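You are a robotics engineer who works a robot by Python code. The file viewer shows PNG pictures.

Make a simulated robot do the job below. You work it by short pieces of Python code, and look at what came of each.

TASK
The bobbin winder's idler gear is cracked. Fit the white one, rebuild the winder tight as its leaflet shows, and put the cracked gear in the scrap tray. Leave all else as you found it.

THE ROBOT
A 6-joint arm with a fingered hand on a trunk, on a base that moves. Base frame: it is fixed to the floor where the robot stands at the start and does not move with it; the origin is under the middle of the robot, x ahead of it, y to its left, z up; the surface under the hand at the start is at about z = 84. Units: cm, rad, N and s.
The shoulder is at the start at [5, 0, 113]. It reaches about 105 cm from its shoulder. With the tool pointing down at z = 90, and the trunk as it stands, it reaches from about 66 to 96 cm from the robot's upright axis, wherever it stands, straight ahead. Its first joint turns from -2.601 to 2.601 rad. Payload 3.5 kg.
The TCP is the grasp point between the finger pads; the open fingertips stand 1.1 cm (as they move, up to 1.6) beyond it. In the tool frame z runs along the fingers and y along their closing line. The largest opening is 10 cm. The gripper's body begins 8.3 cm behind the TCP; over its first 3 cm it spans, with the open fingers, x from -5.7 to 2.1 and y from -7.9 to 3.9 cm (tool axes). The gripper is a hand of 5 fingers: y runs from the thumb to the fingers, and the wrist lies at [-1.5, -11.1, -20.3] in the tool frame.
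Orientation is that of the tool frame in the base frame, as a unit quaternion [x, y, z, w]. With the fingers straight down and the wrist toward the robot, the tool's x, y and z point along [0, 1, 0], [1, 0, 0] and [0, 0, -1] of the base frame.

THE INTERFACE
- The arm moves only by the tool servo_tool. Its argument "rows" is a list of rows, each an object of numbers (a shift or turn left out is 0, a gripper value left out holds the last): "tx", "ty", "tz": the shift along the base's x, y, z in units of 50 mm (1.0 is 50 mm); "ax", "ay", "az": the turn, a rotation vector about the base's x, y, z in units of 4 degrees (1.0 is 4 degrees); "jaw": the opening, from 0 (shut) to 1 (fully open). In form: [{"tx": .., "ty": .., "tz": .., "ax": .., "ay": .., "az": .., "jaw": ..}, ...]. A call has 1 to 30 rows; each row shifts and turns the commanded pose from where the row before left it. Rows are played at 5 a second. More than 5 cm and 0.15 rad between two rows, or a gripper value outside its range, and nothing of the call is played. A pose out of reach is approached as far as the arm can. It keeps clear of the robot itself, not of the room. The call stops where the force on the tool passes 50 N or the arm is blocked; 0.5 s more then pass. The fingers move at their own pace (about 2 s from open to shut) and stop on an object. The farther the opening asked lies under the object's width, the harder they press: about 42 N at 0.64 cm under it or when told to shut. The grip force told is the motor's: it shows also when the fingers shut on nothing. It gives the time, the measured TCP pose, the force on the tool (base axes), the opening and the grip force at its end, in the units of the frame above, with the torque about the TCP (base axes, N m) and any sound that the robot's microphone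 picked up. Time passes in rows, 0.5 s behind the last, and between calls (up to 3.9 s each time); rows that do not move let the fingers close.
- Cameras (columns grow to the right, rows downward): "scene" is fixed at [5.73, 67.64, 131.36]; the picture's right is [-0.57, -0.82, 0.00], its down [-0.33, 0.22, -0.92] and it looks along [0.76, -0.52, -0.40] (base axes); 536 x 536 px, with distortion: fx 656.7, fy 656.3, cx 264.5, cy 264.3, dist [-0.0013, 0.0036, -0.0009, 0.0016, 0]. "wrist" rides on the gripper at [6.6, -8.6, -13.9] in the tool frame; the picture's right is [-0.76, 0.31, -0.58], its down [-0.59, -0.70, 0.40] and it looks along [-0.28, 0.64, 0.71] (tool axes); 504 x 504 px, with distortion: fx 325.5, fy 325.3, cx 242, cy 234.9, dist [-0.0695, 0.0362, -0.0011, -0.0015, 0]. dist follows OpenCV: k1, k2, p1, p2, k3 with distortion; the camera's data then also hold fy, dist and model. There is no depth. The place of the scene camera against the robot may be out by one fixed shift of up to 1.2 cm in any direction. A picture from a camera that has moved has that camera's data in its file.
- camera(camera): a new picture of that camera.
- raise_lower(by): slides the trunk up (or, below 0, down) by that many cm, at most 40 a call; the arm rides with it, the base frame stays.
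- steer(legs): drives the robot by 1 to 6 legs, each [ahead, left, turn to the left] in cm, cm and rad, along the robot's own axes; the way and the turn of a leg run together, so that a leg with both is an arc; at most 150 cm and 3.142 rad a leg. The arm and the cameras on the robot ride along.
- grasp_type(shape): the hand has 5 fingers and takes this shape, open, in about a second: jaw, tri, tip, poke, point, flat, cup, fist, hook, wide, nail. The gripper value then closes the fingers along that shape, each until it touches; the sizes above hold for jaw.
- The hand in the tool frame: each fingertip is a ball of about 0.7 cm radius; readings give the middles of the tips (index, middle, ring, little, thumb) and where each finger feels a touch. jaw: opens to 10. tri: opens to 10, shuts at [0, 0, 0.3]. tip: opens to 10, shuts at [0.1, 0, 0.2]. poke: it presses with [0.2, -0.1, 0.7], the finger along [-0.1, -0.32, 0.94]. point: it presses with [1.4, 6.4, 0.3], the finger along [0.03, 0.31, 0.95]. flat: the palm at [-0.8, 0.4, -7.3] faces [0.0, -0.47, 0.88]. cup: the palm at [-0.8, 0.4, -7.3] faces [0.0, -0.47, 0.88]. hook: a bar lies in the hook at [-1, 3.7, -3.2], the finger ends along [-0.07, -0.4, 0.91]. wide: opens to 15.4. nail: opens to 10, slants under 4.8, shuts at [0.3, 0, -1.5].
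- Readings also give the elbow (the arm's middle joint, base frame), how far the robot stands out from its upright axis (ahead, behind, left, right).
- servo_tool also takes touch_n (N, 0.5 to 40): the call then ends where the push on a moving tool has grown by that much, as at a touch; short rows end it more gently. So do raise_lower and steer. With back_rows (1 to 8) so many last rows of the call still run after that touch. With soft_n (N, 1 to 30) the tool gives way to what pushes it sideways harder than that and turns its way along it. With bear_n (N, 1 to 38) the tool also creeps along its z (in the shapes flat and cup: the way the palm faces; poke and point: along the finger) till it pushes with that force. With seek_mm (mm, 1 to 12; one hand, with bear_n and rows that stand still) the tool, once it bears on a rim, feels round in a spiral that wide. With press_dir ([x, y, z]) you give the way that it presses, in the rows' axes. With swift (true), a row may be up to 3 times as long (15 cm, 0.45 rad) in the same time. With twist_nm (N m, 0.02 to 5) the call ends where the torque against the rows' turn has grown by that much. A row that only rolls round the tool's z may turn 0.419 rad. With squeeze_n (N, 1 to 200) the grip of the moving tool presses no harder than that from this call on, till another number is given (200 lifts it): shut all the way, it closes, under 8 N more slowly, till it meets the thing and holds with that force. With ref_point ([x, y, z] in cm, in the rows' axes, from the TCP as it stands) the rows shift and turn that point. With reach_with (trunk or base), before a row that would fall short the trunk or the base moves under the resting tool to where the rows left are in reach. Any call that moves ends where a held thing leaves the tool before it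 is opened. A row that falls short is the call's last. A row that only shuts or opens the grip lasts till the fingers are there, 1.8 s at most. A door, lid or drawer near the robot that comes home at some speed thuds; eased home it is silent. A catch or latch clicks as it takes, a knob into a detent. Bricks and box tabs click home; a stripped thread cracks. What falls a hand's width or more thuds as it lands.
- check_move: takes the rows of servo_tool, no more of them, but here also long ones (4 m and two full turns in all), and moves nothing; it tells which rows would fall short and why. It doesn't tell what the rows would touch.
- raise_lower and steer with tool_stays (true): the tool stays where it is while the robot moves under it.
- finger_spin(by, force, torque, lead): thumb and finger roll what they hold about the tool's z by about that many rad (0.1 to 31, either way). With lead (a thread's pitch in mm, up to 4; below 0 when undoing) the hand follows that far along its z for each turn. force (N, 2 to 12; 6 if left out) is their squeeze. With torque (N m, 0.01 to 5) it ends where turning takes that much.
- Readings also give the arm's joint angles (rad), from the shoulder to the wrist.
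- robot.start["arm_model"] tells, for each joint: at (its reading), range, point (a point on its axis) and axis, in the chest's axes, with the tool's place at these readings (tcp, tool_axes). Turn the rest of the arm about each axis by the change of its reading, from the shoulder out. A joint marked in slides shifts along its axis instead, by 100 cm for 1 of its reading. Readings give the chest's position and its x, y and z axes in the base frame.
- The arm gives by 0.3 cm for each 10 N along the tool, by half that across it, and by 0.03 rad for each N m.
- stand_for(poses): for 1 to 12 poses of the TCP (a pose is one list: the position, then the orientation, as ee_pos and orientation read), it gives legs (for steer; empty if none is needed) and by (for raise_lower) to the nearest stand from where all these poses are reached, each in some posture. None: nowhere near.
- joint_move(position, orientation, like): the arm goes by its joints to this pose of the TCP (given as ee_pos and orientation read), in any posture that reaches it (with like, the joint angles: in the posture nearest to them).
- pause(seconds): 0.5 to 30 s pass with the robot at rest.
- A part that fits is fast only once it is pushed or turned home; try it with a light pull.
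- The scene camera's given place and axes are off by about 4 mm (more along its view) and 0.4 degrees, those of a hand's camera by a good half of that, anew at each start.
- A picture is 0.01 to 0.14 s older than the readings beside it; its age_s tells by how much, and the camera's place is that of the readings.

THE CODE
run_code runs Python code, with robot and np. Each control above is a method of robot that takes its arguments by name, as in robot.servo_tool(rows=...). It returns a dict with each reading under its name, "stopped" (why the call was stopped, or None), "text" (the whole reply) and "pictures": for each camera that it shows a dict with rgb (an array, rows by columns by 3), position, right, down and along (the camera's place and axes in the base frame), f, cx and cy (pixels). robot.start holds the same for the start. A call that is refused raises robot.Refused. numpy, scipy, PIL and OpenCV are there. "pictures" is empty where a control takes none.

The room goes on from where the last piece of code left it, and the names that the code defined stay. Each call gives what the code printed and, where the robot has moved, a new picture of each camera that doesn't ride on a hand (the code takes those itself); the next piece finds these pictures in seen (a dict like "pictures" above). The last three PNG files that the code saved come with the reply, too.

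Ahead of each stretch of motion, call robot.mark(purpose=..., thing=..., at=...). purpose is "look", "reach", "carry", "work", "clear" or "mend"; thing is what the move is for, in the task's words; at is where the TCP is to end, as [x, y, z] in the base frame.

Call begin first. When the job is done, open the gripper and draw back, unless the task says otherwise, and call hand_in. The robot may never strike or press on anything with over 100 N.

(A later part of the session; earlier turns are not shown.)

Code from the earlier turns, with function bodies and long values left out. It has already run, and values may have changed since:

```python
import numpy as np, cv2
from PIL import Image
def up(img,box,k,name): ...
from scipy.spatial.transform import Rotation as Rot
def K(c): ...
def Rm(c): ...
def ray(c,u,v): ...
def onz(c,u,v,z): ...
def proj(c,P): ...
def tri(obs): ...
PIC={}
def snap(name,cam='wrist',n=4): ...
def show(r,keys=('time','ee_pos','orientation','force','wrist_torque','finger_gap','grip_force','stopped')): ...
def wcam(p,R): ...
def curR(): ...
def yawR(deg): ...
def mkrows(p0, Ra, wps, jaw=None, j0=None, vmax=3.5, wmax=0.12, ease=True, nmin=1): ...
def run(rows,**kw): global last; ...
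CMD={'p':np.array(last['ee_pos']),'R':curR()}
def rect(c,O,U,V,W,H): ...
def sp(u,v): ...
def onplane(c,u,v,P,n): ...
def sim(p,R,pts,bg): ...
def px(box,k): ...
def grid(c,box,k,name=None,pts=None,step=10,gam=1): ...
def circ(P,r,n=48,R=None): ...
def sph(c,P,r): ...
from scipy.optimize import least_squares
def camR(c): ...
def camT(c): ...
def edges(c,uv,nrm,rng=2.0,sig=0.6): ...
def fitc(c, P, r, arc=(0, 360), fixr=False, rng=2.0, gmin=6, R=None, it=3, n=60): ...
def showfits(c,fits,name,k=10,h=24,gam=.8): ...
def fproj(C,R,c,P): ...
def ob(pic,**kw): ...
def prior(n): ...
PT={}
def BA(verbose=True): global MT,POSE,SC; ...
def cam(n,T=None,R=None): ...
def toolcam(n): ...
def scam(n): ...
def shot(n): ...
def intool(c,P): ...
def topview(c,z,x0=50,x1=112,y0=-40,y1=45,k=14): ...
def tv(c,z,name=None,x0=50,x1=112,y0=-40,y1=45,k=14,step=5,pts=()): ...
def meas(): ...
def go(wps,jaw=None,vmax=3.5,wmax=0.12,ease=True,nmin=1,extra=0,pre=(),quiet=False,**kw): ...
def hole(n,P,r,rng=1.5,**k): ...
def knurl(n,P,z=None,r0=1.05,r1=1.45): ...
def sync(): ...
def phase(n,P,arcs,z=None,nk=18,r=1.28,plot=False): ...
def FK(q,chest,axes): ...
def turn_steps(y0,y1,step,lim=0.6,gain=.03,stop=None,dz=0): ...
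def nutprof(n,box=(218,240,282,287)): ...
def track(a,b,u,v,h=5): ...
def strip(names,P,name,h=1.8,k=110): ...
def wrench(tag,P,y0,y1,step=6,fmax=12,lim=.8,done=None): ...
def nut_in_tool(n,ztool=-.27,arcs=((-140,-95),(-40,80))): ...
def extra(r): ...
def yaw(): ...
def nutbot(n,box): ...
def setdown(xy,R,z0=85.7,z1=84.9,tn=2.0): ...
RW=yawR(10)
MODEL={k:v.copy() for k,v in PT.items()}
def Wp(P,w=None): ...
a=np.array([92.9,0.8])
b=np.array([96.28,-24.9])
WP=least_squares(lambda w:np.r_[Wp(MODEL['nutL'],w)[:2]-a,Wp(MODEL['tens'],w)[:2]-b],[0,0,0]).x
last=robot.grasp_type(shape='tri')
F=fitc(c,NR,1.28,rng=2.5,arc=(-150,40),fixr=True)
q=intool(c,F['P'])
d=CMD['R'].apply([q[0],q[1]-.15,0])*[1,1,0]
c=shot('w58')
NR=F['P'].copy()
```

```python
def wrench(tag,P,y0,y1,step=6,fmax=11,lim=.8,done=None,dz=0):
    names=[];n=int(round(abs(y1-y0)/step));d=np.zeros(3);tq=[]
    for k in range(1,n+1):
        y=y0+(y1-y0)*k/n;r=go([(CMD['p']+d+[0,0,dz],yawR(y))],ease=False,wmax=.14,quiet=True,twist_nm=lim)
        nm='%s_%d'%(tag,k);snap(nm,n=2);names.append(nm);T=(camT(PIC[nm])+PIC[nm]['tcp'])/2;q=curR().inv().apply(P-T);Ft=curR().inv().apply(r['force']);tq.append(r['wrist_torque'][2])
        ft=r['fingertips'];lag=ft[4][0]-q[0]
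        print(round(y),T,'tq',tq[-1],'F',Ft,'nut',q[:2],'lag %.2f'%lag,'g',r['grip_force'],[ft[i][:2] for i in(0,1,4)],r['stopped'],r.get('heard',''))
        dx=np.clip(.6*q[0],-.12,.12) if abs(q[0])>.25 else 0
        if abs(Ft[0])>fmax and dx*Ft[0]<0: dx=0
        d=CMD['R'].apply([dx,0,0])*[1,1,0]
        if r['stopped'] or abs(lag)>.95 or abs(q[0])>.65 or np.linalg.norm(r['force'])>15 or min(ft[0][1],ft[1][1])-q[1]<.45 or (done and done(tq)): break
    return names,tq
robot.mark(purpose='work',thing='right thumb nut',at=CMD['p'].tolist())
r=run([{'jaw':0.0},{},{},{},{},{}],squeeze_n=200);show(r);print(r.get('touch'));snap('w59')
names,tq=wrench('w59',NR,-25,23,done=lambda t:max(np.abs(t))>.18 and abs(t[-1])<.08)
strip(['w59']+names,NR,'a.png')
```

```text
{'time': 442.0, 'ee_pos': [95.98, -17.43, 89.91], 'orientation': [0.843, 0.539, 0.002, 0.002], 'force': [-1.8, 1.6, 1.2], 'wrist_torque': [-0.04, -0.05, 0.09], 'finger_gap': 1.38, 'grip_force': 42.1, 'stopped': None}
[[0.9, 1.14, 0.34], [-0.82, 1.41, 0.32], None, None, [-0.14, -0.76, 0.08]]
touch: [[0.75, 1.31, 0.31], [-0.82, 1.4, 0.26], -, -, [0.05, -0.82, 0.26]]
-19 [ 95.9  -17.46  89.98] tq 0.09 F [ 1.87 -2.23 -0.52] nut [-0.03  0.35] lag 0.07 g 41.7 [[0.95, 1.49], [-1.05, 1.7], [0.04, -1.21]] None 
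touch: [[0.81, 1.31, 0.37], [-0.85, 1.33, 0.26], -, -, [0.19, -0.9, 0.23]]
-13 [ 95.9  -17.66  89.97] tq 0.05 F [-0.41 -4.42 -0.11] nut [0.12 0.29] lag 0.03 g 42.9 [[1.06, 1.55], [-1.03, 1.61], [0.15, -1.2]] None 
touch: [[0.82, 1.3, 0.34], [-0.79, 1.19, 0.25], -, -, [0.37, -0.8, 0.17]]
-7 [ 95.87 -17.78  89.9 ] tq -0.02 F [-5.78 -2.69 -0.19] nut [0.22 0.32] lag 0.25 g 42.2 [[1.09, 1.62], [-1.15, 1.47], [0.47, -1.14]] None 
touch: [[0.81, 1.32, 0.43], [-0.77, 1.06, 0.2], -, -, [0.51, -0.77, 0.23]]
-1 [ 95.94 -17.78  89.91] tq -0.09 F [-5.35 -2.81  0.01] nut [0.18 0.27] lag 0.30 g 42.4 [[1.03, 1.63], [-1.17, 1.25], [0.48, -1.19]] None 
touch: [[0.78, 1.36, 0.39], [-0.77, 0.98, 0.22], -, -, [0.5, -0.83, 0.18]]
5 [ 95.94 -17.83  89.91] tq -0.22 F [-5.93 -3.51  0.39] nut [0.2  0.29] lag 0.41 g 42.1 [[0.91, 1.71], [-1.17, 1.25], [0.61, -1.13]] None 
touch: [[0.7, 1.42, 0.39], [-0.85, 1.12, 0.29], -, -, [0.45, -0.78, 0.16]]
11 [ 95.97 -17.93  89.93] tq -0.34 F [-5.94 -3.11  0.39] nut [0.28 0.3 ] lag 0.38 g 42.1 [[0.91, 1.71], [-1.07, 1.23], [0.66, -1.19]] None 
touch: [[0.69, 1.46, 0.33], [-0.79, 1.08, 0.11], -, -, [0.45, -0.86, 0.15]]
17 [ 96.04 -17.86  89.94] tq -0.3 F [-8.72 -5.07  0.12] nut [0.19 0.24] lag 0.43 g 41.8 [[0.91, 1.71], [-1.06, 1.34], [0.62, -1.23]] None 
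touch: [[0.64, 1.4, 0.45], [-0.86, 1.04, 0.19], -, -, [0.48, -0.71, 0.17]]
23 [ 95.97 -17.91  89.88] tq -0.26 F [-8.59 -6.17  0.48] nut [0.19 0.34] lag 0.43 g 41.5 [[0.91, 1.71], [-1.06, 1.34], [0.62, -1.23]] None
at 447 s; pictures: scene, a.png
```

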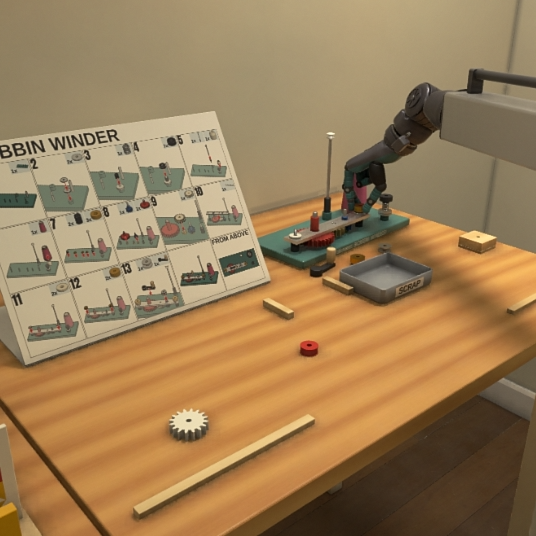

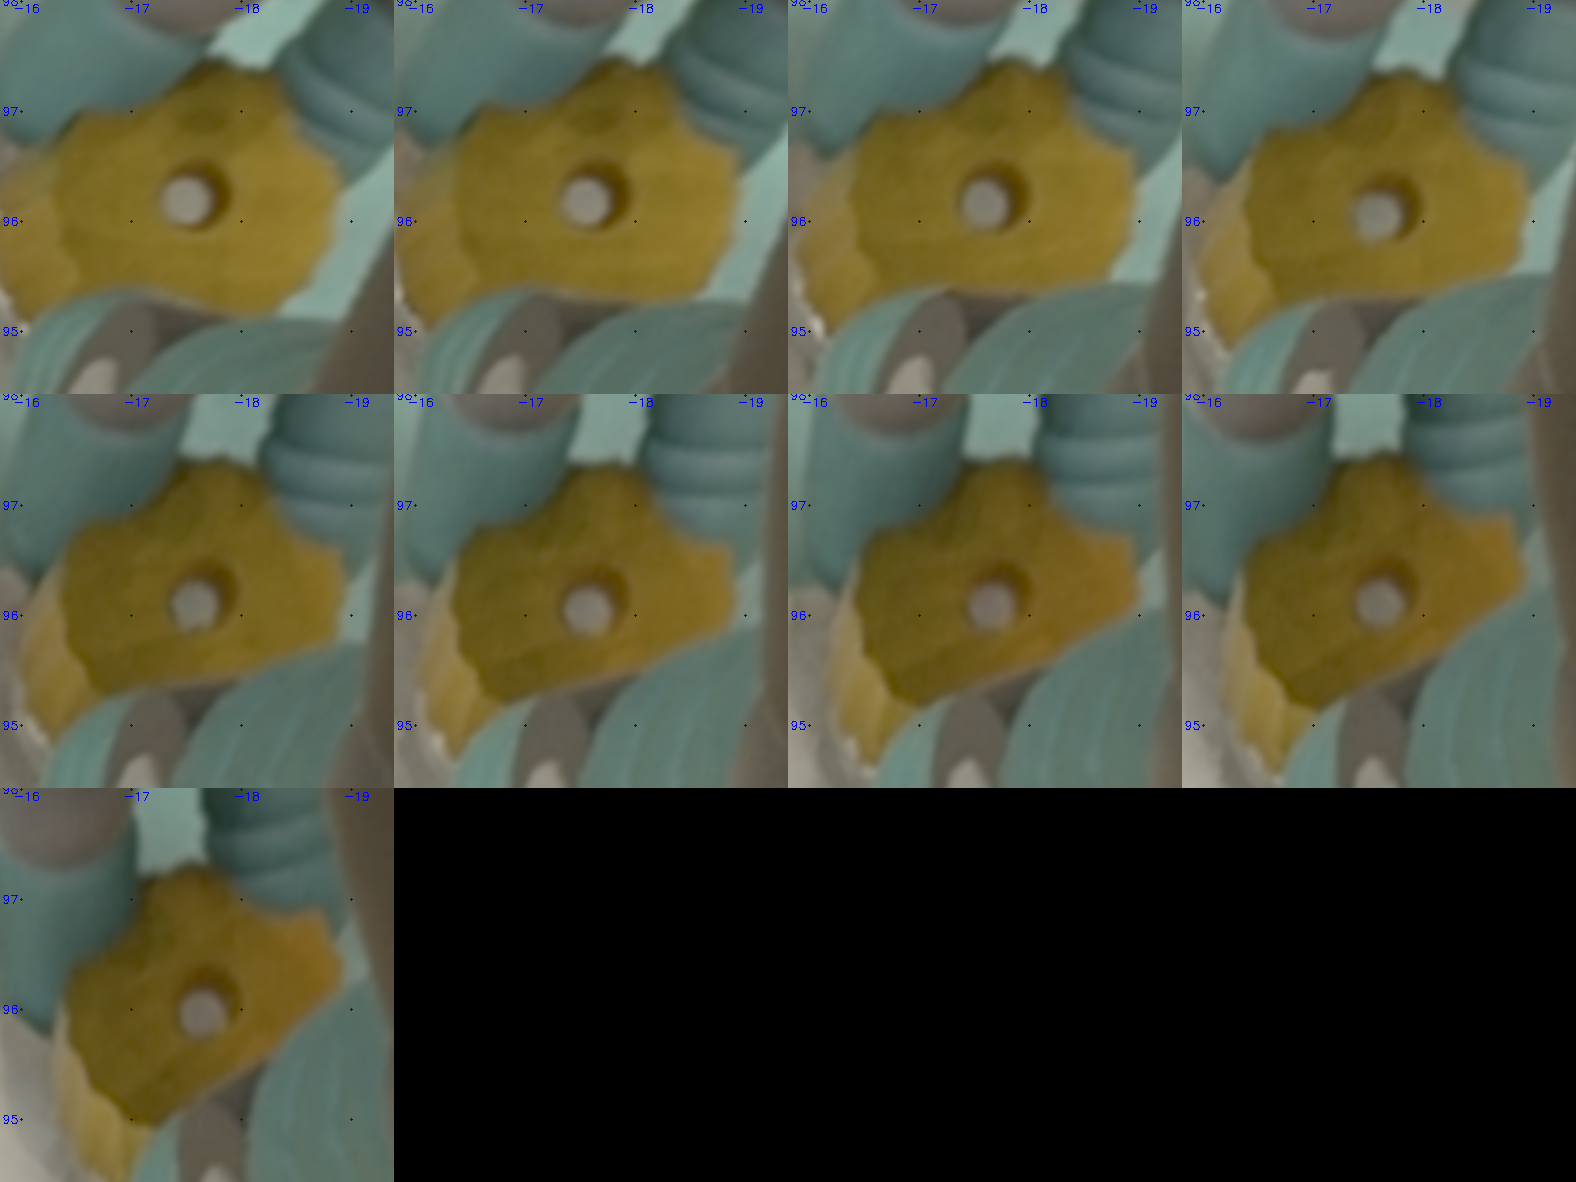

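```python
names,tq=wrench('w60',NR,23,47,done=lambda t:abs(t[-1])<.1)
strip(['w59_8']+names,NR,'a.png');print(last['joint angles'])
```

```text
touch: [[0.76, 1.32, 0.35], [-0.88, 1.01, 0.15], -, -, [0.37, -0.82, 0.21]]
29 [ 96.08 -17.98  89.9 ] tq -0.26 F [-6.62 -6.49  0.11] nut [0.27 0.29] lag 0.18 g 42.5 [[1.0, 1.56], [-1.06, 1.34], [0.45, -1.25]] None 
touch: [[0.48, 0.46, -0.1], [-0.93, 1.3, 0.28], -, -, [-1.93, -0.5, -0.27]]
35 [ 95.87 -17.2   89.85] tq -0.15 F [ 7.74 -4.96  0.12] nut [-0.52  0.04] lag -1.64 g 42.1 [[0.73, 0.42], [-0.92, 1.64], [-2.16, -0.83]] None 
[0.326, 1.534, 0.0, 0.298, 0.557, -1.175, -1.058]
at 448 s; pictures: scene, a.png
```

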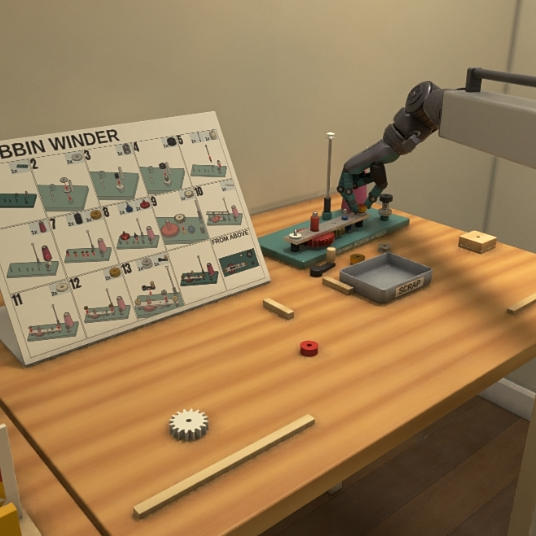

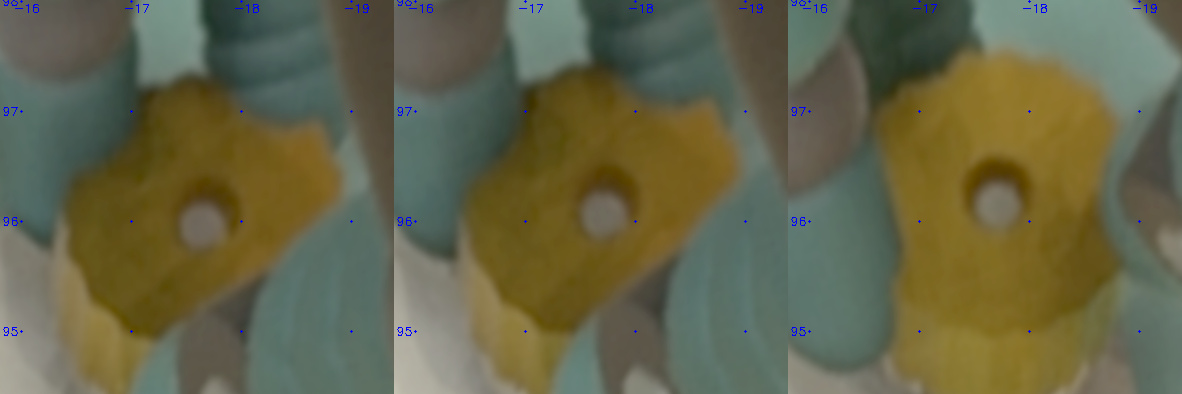

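```python
r=run([{'jaw':0.36}]);show(r);print(r['fingertips'])
sync()
go([(np.array([NR[0]-.12,NR[1]+.05,90.05]),yawR(-35))],jaw=.33,wmax=.14)
c=shot('w61');q=nut_in_tool('w61');print(q,c['T']+c['R'].apply(q));snap('s61','scene')
ph0=phase('w61',NR,[(-120,-60),(30,100)]);print(np.round(ph0[:2],3))
print(track('s57','s61',406,219),track('s57','s61',302,263))
grid(c,(180,240,300,360),8,'a.png',gam=.6)
```

```text
{'time': 451.5, 'ee_pos': [95.95, -17.09, 89.84], 'orientation': [0.462, 0.887, 0.002, -0.001], 'force': [0.4, 0.1, 0.0], 'wrist_torque': [0.01, -0.02, 0.0], 'finger_gap': 3.36, 'grip_force': 0.1, 'stopped': None}
[[0.86, 2.49, 0.39], [-0.97, 2.52, 0.36], [-2.38, -1.7, -4.08], [-3.25, -1.55, -4.83], [-0.03, -2.6, 0.3]]
{'time': 453.9, 'ee_pos': [96.28, -17.69, 90.24], 'orientation': [0.887, 0.462, -0.001, 0.001], 'force': [-0.8, -0.6, -0.5], 'wrist_torque': [0.0, -0.02, 0.02], 'finger_gap': 3.09, 'grip_force': 0.0, 'stopped': None}
w61 cmd [ 96.09 -17.55  90.05] cam [ 96.18 -17.61  90.17] tcp [ 96.28 -17.69  90.24] tips [0.97, 2.41, 0.39] [0.04, -2.41, 0.23]
[ 0.18 -0.08 -0.27] [ 96.22 -17.43  90.42]
[-9.7   0.03]
(array([0., 0.]), 0.9990689754486084) (array([0., 0.]), 0.9991142153739929)
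at 454 s; pictures: scene, a.png
```

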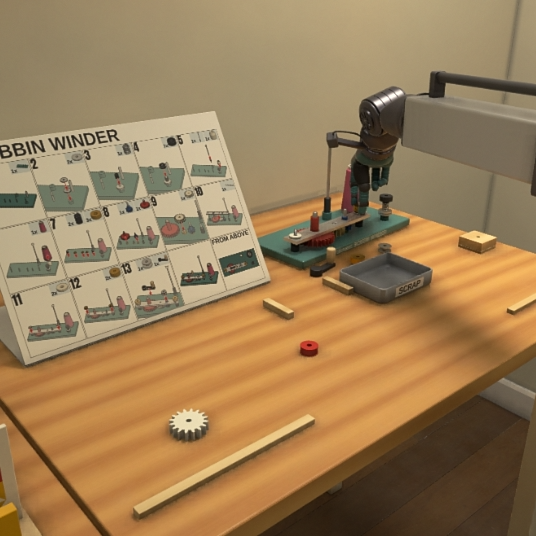

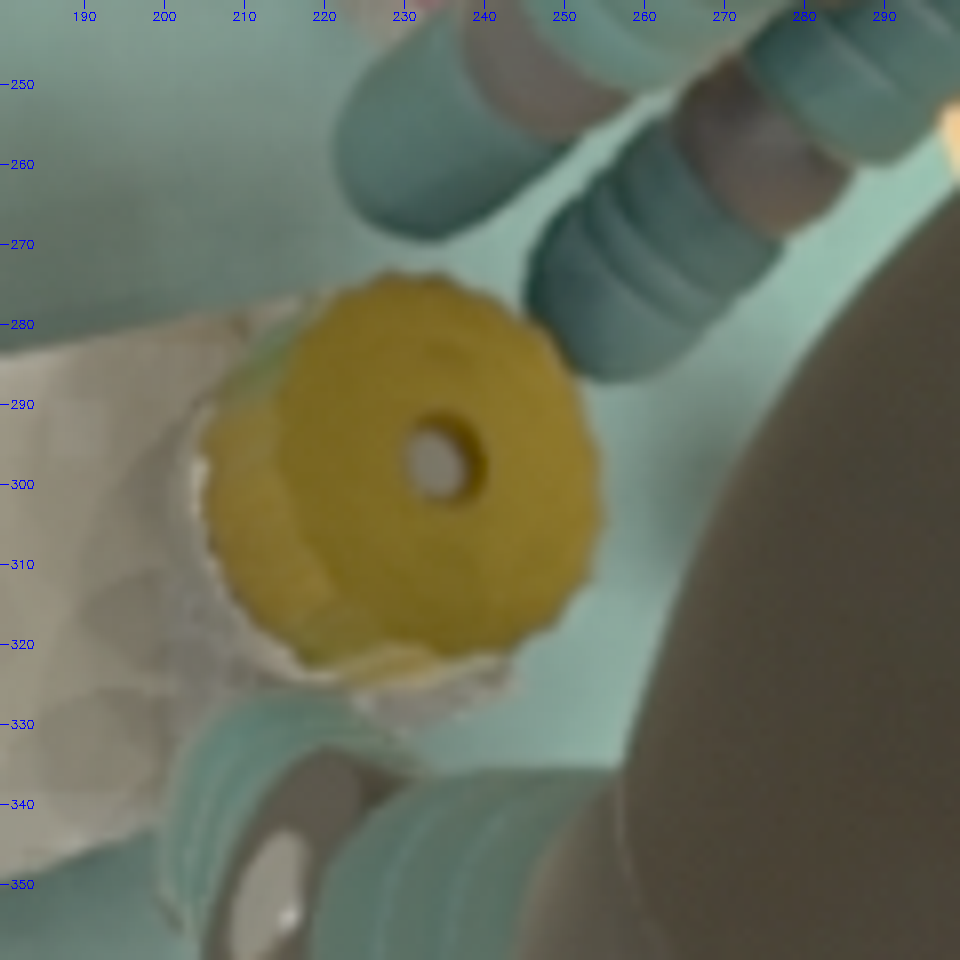

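```python
d=CMD['R'].apply([.1,-.1,0])*[1,1,0]+[0,0,-.12];CMD['p']=CMD['p']+d
r=run([dict(tx=d[0]/5,ty=d[1]/5,tz=d[2]/5),{'jaw':0.0},{}],squeeze_n=10);show(r);print(r.get('touch'))
snap('w62')
r=run([{'az':a} for a in (2,3.2,3.2,3.2,3.2,3.2,2)],twist_nm=0.25);show(r);print(r.get('touch'),r['fingertips'])
if r['stopped']: sync()
else: CMD['R']=yawR(45)
snap('w63');print(nut_in_tool('w62'),nut_in_tool('w63'))
Image.fromarray(np.hstack([grid(PIC[n],(190,250,290,350),8,gam=.6) for n in ('w62','w63')])).save('a.png')
```

```text
{'time': 455.8, 'ee_pos': [96.03, -17.68, 89.96], 'orientation': [0.887, 0.462, -0.002, 0.002], 'force': [2.5, -1.3, -0.6], 'wrist_torque': [0.04, -0.07, -0.04], 'finger_gap': 1.71, 'grip_force': 10.1, 'stopped': None}
[[0.62, 1.14, 0.39], [-0.66, 1.3, 0.37], None, None, [-0.12, -1.08, 0.22]]
{'time': 457.6, 'ee_pos': [96.0, -17.42, 90.11], 'orientation': [0.381, 0.924, -0.003, 0.003], 'force': [-2.2, -3.1, 0.5], 'wrist_torque': [-0.01, -0.01, -0.05], 'finger_gap': 1.66, 'grip_force': 10.0, 'stopped': None}
[[0.59, 0.86, 0.39], [-0.7, 1.12, 0.26], None, None, [-0.2, -1.3, 0.23]] [[0.95, 1.3, 0.44], [-0.87, 1.61, 0.27], [-2.23, -1.85, -5.49], [-3.21, -1.66, -6.2], [0.02, -1.72, 0.29]]
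[ 0.04  0.07 -0.27] [-0.2  -0.14 -0.27]
at 458 s; pictures: scene, a.png
```

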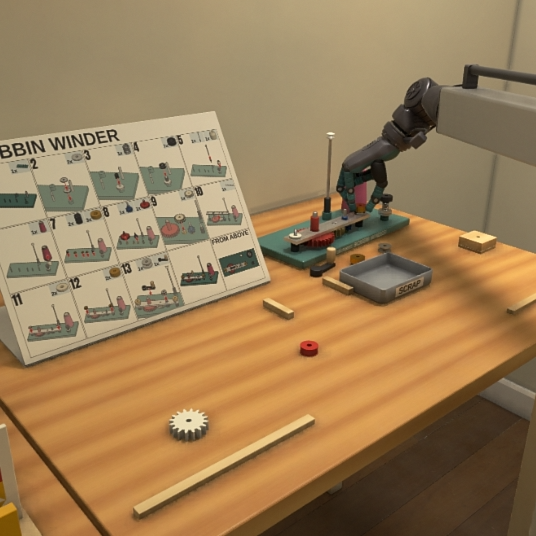

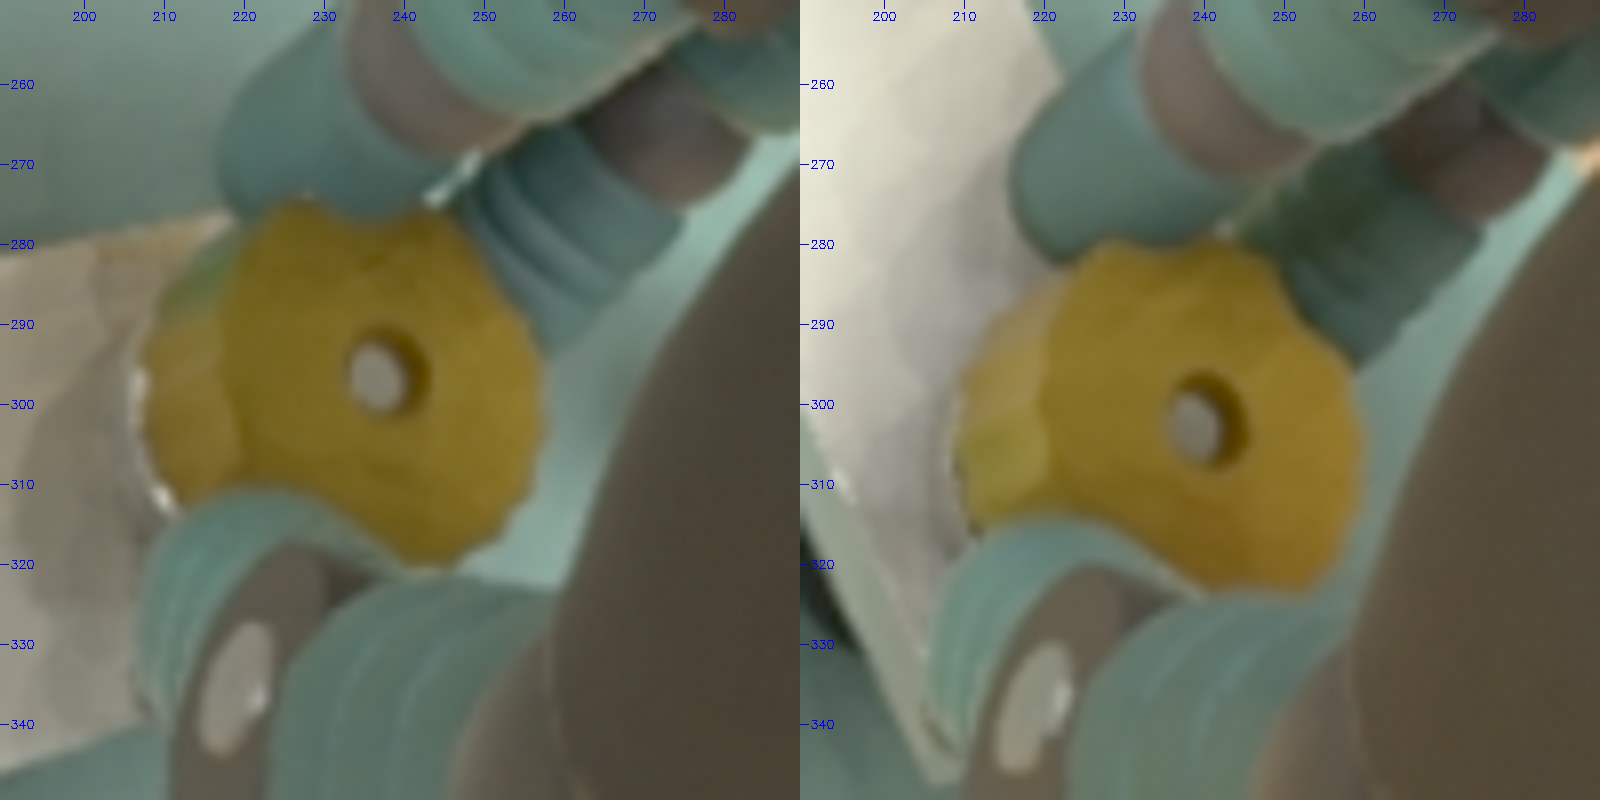

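```python
def roll(deg,n):
    w=np.ones(n);w[0]=w[-1]=.5;return [{'az':float(a)} for a in w/w.sum()*deg/4]
YAW={'y':45.0}
def stroke(y0,y1,dz=0,d=(0,0),sq=10,lim=.2,op=.33,nr=8):
    # open, swing to y0, close, turn to y1
    rows=[{'jaw':op}]+roll(y0-YAW['y'],max(3,int(np.ceil(abs(y0-YAW['y'])/19))+1))+[dict(tx=d[0]/5,ty=d[1]/5,tz=dz/5),{'jaw':0.0},{}]
    r=run(rows,squeeze_n=sq)
    if r['stopped']: sync();YAW['y']=yaw();return r
    CMD['p']=CMD['p']+[d[0],d[1],dz];r0=r
    r=run(roll(y1-y0,nr),twist_nm=lim)
    if r['stopped']: sync();YAW['y']=yaw()
    else: YAW['y']=y1;CMD['R']=yawR(y1)
    print(r['time'],r0['ee_pos'],r0['force'],'|',r['ee_pos'],r['force'],'tq',r['wrist_torque'][2],'gap',r['finger_gap'],r['grip_force'],'th',r['fingertips'][4][:2],r['stopped'],r.get('heard',''))
    return r
def okgrip(r): return not r['stopped'] and abs(r['fingertips'][4][0])<.5 and np.linalg.norm(r['force'])<8 and all(r['touch'][i] is not None for i in (0,4))
BOXR=(198,220,357,362);NS=0
for k in range(7):
    r=stroke(-45,50,dz=.025,d=(-.04,-.14) if k==0 else (0,0));NS+=1
    if not okgrip(r): break
c=shot('w64');snap('s64','scene');print(nut_in_tool('w64'))
Image.fromarray(np.hstack([grid(PIC[n],(190,250,290,350),8,gam=.6) for n in ('w63','w64')])).save('a.png')
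grid(scam('s64'),(320,170,400,240),10,'b.png',gam=.8)
```

```text
463.8 [96.15, -17.64, 90.11] [-0.1, -0.4, -0.3] | [96.05, -17.81, 90.13] [3.6, -4.3, 0.3] tq -0.05 gap 2.03 9.7 th [-0.04, -1.72] None 
472.2 [96.02, -17.66, 90.27] [-1.9, 1.0, -0.4] | [96.16, -17.8, 90.23] [1.8, -5.1, -0.5] tq 0.0 gap 1.93 10.1 th [0.11, -1.76] None 
479.5 [96.09, -17.57, 90.23] [0.2, -2.5, 0.1] | [96.2, -17.85, 90.22] [2.8, -4.2, -0.3] tq -0.03 gap 1.96 9.6 th [-0.02, -1.71] None 
486.8 [96.13, -17.9, 90.4] [3.2, -2.3, 1.2] | [96.28, -17.7, 90.22] [5.7, -3.6, 0.5] tq -0.01 gap 1.51 10.0 th [-0.1, -1.63] None 
494.2 [96.09, -17.62, 90.27] [1.7, -1.7, 0.6] | [96.31, -17.75, 90.29] [2.1, -2.3, -0.2] tq -0.04 gap 1.61 10.5 th [-0.04, -1.83] None 
500.4 [96.11, -17.7, 90.23] [1.7, -0.7, -0.9] | [96.11, -17.65, 90.37] [0.7, -2.0, 0.0] tq -0.03 gap 1.68 10.4 th [0.02, -1.62] None 
507.0 [96.09, -17.7, 90.38] [1.3, -0.4, -0.2] | [96.1, -17.74, 90.4] [1.6, -0.9, 1.0] tq -0.02 gap 1.79 10.0 th [-0.05, -1.66] None 
w64 cmd [ 96.02 -17.55  90.11] cam [ 96.33 -17.64  90.23] tcp [ 96.1  -17.74  90.4 ] tips [0.93, 1.38, 0.48] [-0.05, -1.66, 0.26]
[-0.01 -0.07 -0.27]
at 507 s; pictures: scene, a.png, b.png
```

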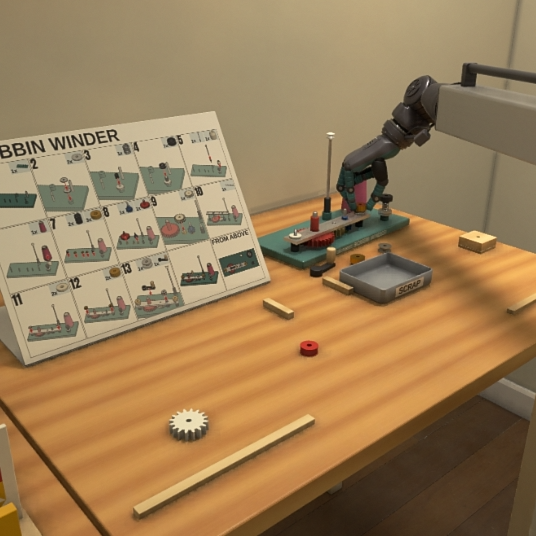

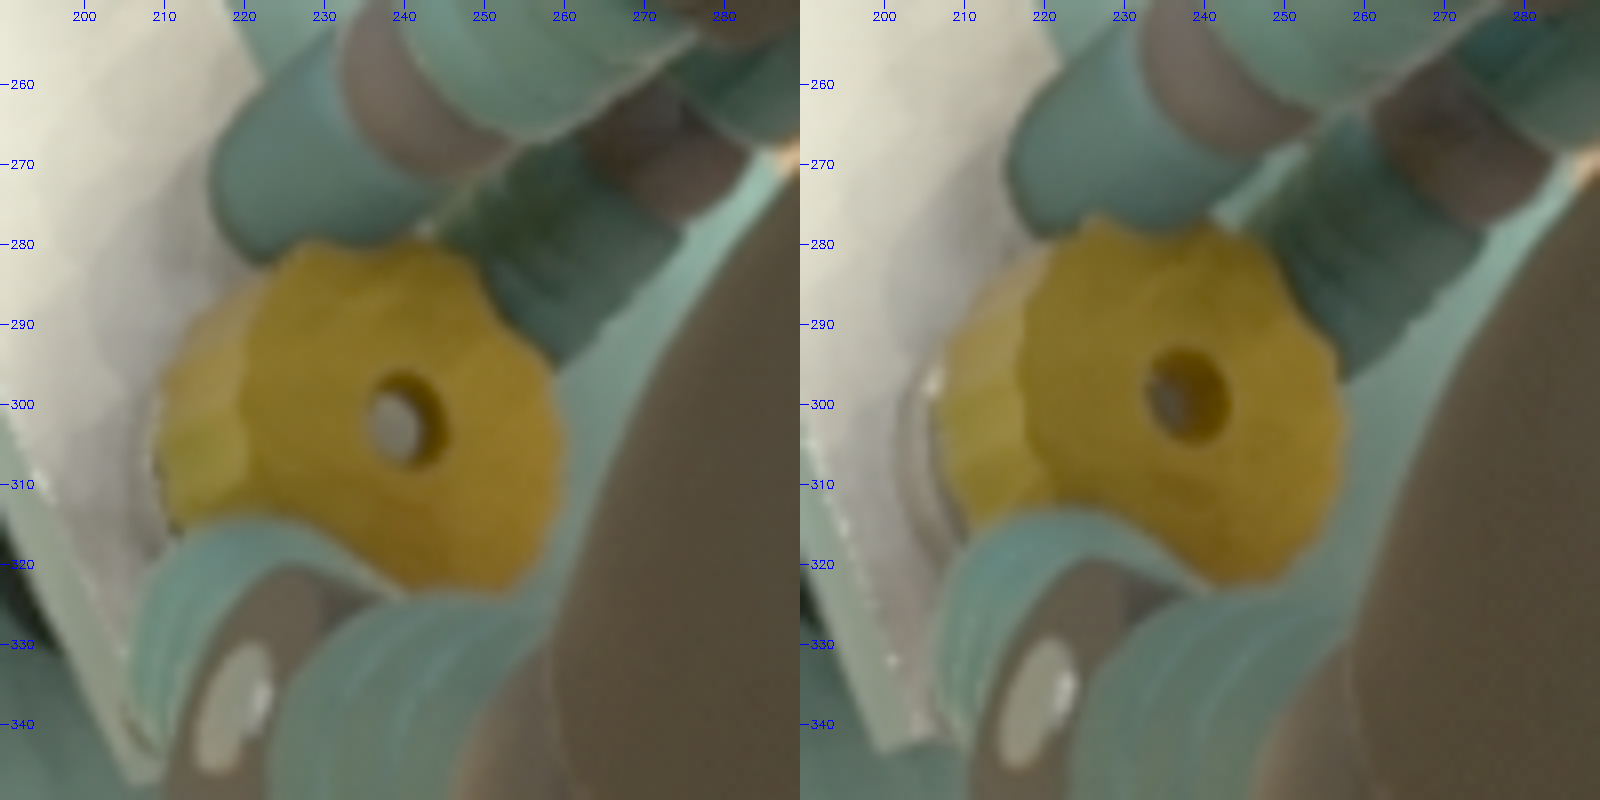

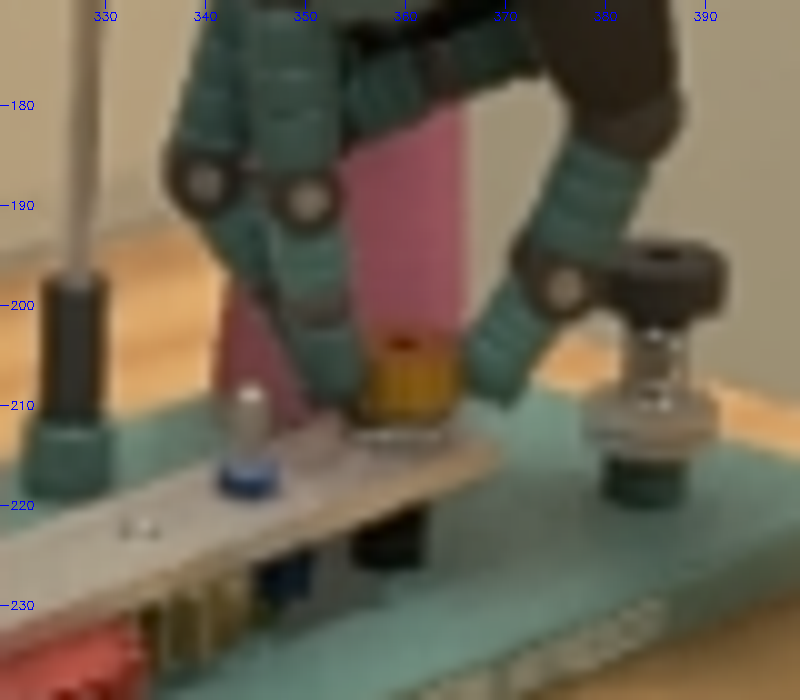

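```python
def pulltest():
    p=CMD['p'].copy();R=CMD['R']
    r=go([(p+[0,0,.4],R)],vmax=.1,ease=False,touch_n=2.5,quiet=True);print('pull',r['ee_pos'],r['force'],r['stopped'])
    return r
off=False
for k in range(11):
    r=stroke(-45,50,dz=.02);NS+=1
    if not okgrip(r): break
    if NS>=15:
        z=CMD['p'][2];r=pulltest()
        if not r['stopped'] and r['force'][2]>-2: off=True;break
        go([(np.r_[CMD['p'][:2],z],None)],quiet=True)
print(NS,off)
c=shot('w65');snap('s65','scene');print(nut_in_tool('w65'))
Image.fromarray(np.hstack([grid(PIC[n],(190,250,290,350),8,gam=.6) for n in ('w64','w65')])).save('a.png')
grid(scam('s65'),(320,170,400,240),10,'b.png',gam=.8)
```

```text
513.7 [96.17, -17.72, 90.24] [1.6, -1.3, 0.2] | [96.17, -17.77, 90.22] [3.6, -2.1, -0.2] tq -0.03 gap 1.97 9.9 th [-0.01, -1.68] None 
521.2 [96.13, -17.69, 90.23] [2.3, -1.7, -0.2] | [96.2, -17.77, 90.26] [4.5, -2.9, 1.9] tq -0.04 gap 1.43 10.0 th [-0.1, -1.74] None 
528.7 [96.19, -17.71, 90.24] [3.7, -1.9, -0.3] | [96.17, -17.7, 90.27] [4.8, -0.7, 0.0] tq 0.0 gap 1.5 10.6 th [-0.07, -1.68] None 
536.0 [96.11, -17.65, 90.41] [-1.2, 0.0, 0.6] | [96.16, -17.82, 90.27] [3.6, -6.8, -0.1] tq -0.01 gap 1.9 10.1 th [-0.13, -1.61] None 
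543.3 [96.14, -17.68, 90.51] [-0.8, -0.9, 0.6] | [96.24, -17.79, 90.49] [0.3, -1.5, 0.6] tq -0.04 gap 1.74 9.9 th [0.07, -1.63] None 
549.5 [96.03, -17.7, 90.31] [1.0, -1.3, 0.1] | [96.07, -17.82, 90.33] [4.4, -4.8, 0.0] tq -0.04 gap 1.62 9.3 th [-0.11, -1.65] None 
557.2 [95.92, -17.62, 90.38] [0.1, -0.1, 0.4] | [96.12, -17.81, 90.51] [1.2, -4.7, 0.2] tq 0.02 gap 1.89 10.3 th [-0.11, -1.62] None 
564.5 [96.09, -17.69, 90.41] [1.3, -2.4, 0.6] | [96.2, -17.85, 90.29] [2.8, -3.1, 0.4] tq 0.02 gap 1.71 10.0 th [-0.17, -1.7] None 
touch: [[0.74, 1.15, 0.42], [-0.72, 0.93, 0.4], -, -, [0.08, -1.23, 0.37]]
pull [96.17, -17.73, 90.67] [3.3, -2.3, -0.9] None
15 True
w65 cmd [ 96.02 -17.55  90.67] cam [ 96.34 -17.61  90.57] tcp [ 96.17 -17.73  90.67] tips [0.8, 1.55, 0.32] [-0.08, -1.88, 0.24]
[ 0.09 -0.07 -0.27]
at 566 s; pictures: scene, a.png, b.png
```

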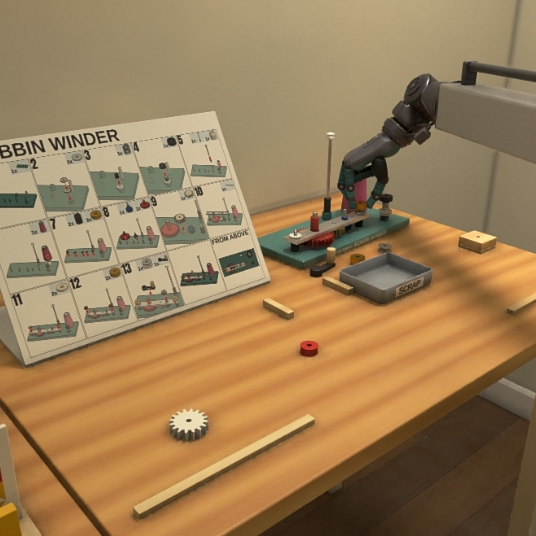

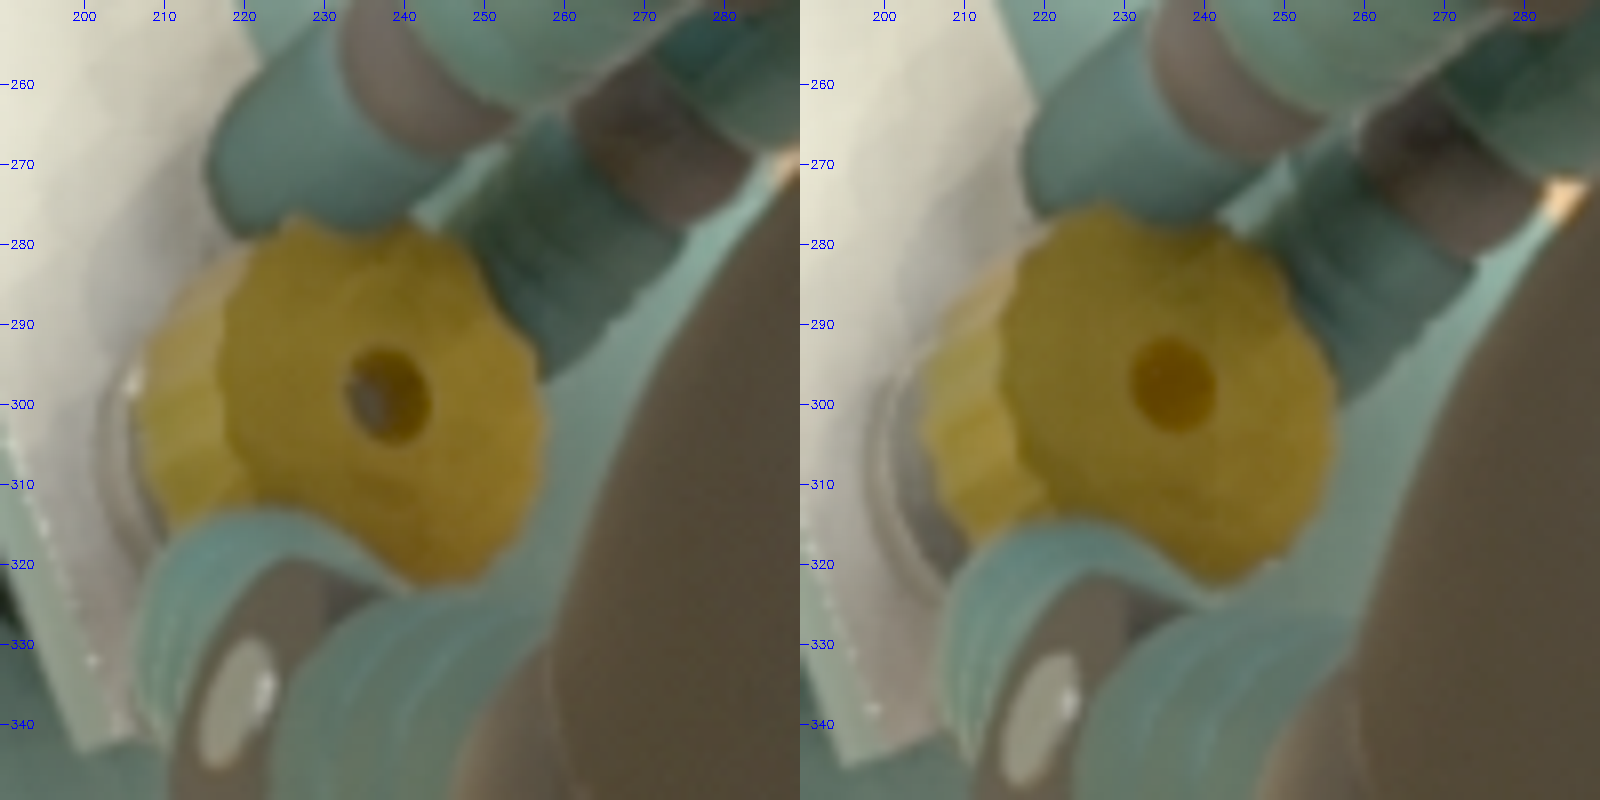

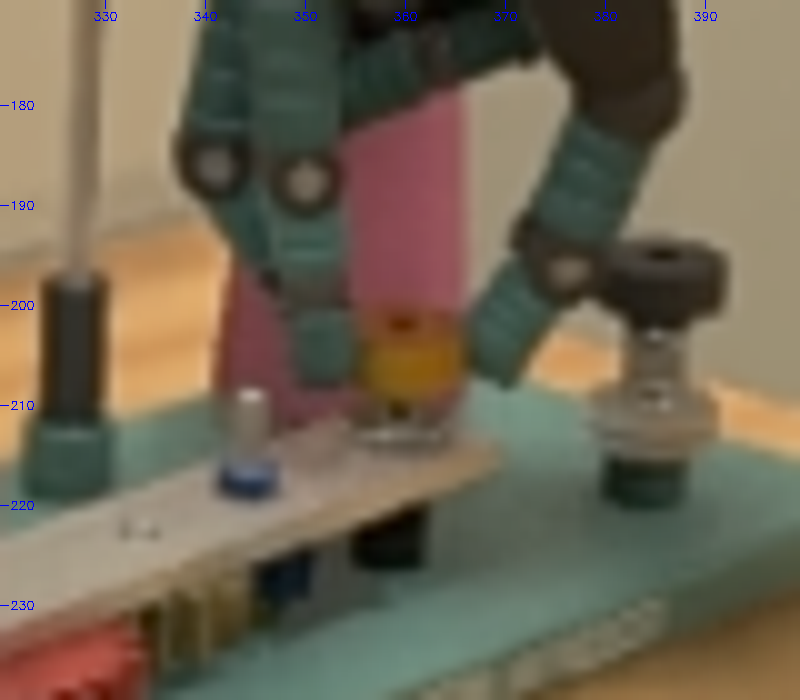

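```python
p=CMD['p'].copy()
robot.mark(purpose='carry',thing='right thumb nut',at=[87.2,-23.8,85.25])
r=go([(p+[.07,-.05,.3],None),(p+[.07,-.05,1.5],None)],vmax=.3,touch_n=5)
c=shot('w66');grid(c,(150,225,310,365),6,'a.png',gam=.6)
if not r['stopped'] and r['finger_gap']>1.2:
    go([((93.5,-19.3,93.2),yawR(30)),((88.5,-23,91.5),RW),((87.2,-23.8,88.5),RW),((87.2,-23.8,85.7),RW)],vmax=2.0,wmax=.14)
    r=go([((87.2,-23.8,84.9),RW)],vmax=.08,ease=False,touch_n=2.0)
    c=shot('w67');print(nut_in_tool('w67'))
    robot.mark(purpose='clear',thing='right thumb nut',at=[87.2,-23.8,88.5])
    go([((87.2,-23.8,88.5),RW)],pre=[{'jaw':.35},{}],vmax=1.6)
    c=shot('w68');up(c['rgb'],(0,0,504,504),2,'w.png')
```

```text
{'time': 567.5, 'ee_pos': [96.18, -17.57, 92.26], 'orientation': [0.341, 0.94, 0.0, 0.0], 'force': [-0.4, 0.6, 0.7], 'wrist_torque': [0.02, -0.01, -0.01], 'finger_gap': 1.75, 'grip_force': 10.6, 'stopped': None}
touch: [[0.73, 1.14, 0.41], [-0.68, 0.89, 0.39], -, -, [0.19, -1.23, 0.32]]
w66 cmd [ 96.09 -17.6   92.17] cam [ 96.34 -17.64  92.36] tcp [ 96.18 -17.57  92.26] tips [0.81, 1.61, 0.37] [0.06, -1.8, 0.16]
{'time': 569.9, 'ee_pos': [87.25, -24.06, 85.83], 'orientation': [0.643, 0.766, -0.001, 0.001], 'force': [0.0, -0.3, 0.6], 'wrist_torque': [0.01, -0.01, 0.02], 'finger_gap': 1.75, 'grip_force': 10.0, 'stopped': None}
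touch: [[0.61, 1.08, 0.44], [-0.67, 0.98, 0.37], -, -, [0.04, -1.16, 0.23]]
{'time': 572.7, 'ee_pos': [87.11, -23.95, 85.27], 'orientation': [0.643, 0.766, -0.002, 0.001], 'force': [-0.6, 0.1, 0.6], 'wrist_torque': [0.0, -0.03, 0.0], 'finger_gap': 1.75, 'grip_force': 9.8, 'stopped': "stopped in row 10: the force on the tool changed by as much as was asked; the commanded pose now lies on the row's line, as far along as the tool got"}
touch: [[0.69, 1.1, 0.42], [-0.74, 1.08, 0.45], -, -, [0.09, -1.16, 0.18]]
w67 cmd [ 87.2  -23.8   85.28] cam [ 87.23 -24.01  85.3 ] tcp [ 87.11 -23.95  85.27] tips [0.81, 1.61, 0.37] [-0.04, -1.72, 0.19]
[ 0.16 -0.05 -0.27]
{'time': 575.9, 'ee_pos': [87.14, -23.83, 88.5], 'orientation': [0.643, 0.766, -0.002, 0.001], 'force': [0.3, 0.3, 0.4], 'wrist_torque': [0.0, 0.02, 0.01], 'finger_gap': 3.46, 'grip_force': 0.0, 'stopped': None}
w68 cmd [ 87.2 -23.8  88.5] cam [ 87.24 -23.75  88.61] tcp [ 87.14 -23.83  88.5 ] tips [0.91, 2.45, 0.47] [0.0, -2.56, 0.34]
at 576 s; pictures: scene, a.png, w.png
```

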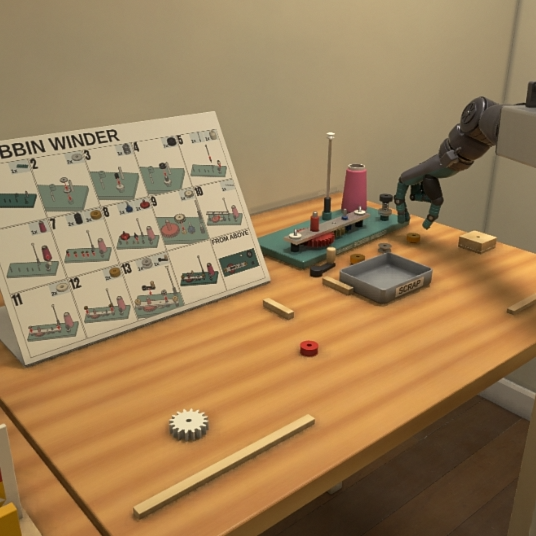

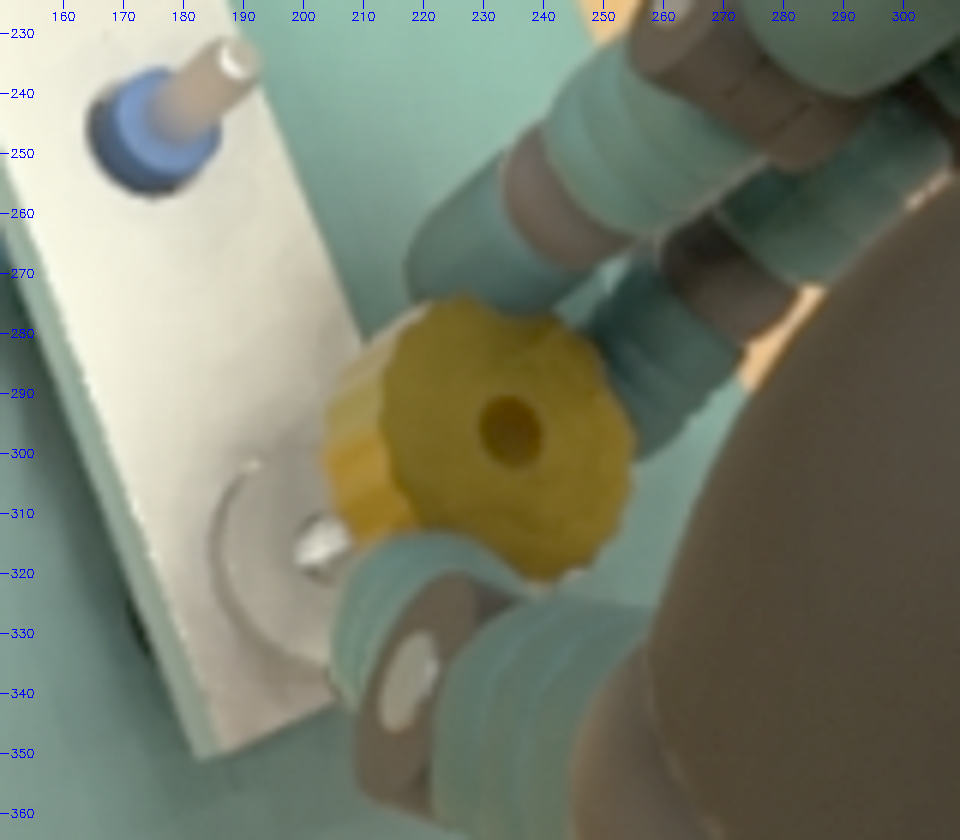

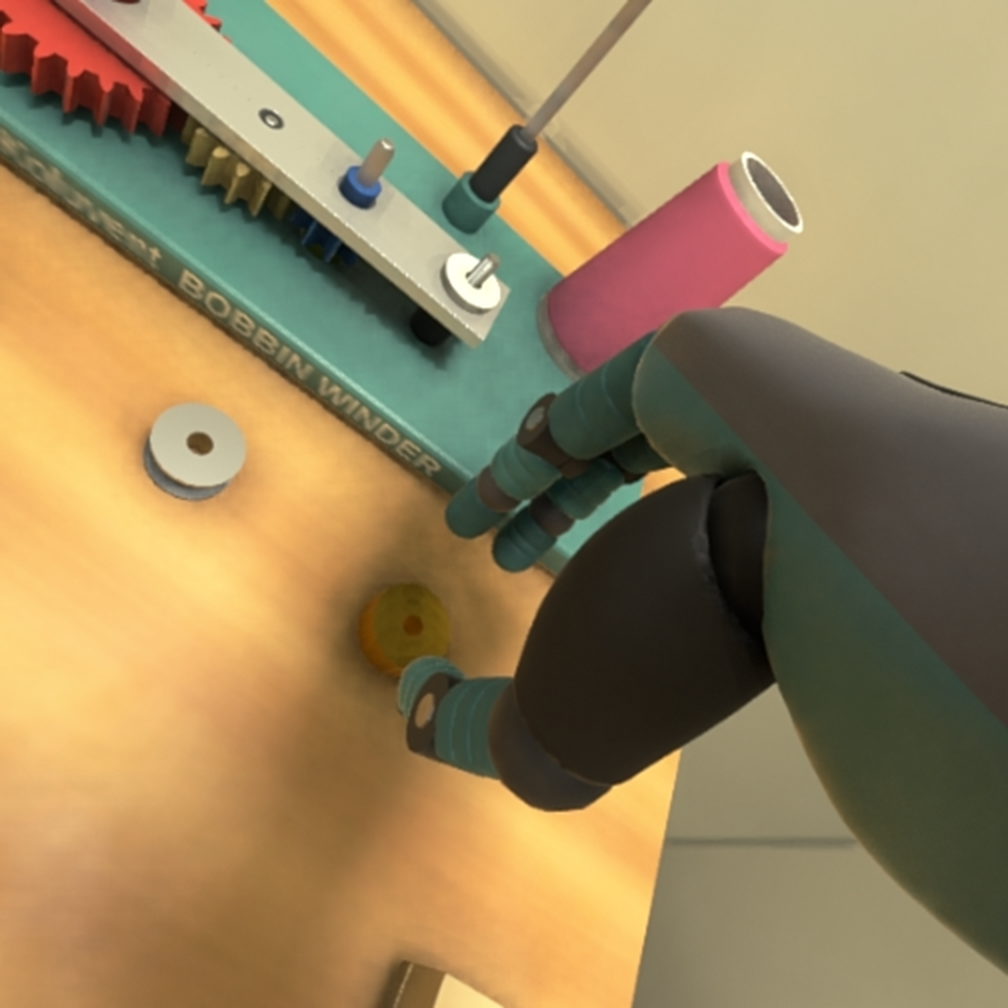

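```python
ims=[grid(PIC['w53'],(178,62,258,132),8,step=5),grid(PIC['w56'],(0,120,80,190),8,step=5),grid(PIC['w68'],(200,112,280,182),8,step=5)]
Image.fromarray(np.hstack(ims)).save('a.png')
for n,u,v in (('w53',223,92),('w55',198,122),('w56',30,155),('w52',200,314),('w68',236,140.5)):
    c=cam(n);F=fitc(c,onz(c,u,v,88.75),1.15,rng=2.5,arc=(-80,80) if n!='w52' else (100,250));print(n,F['P'],F['r'],F['rms'])
```

```text
w53 [93.02  0.92 88.75] 1.1292496289213592 0.17924912339069907
w55 [93.09  1.   88.75] 1.1603114987389744 0.20363977965484473
w56 [92.8   0.88 88.75] 1.1349095822306838 0.11281127660637556
w52 [92.85  0.8  88.75] 1.073786286306411 0.09568831484121829
w68 [ 96.5  -17.64  88.75] 1.1494975694766287 0.10809167060383046
at 576 s; pictures: a.png
```

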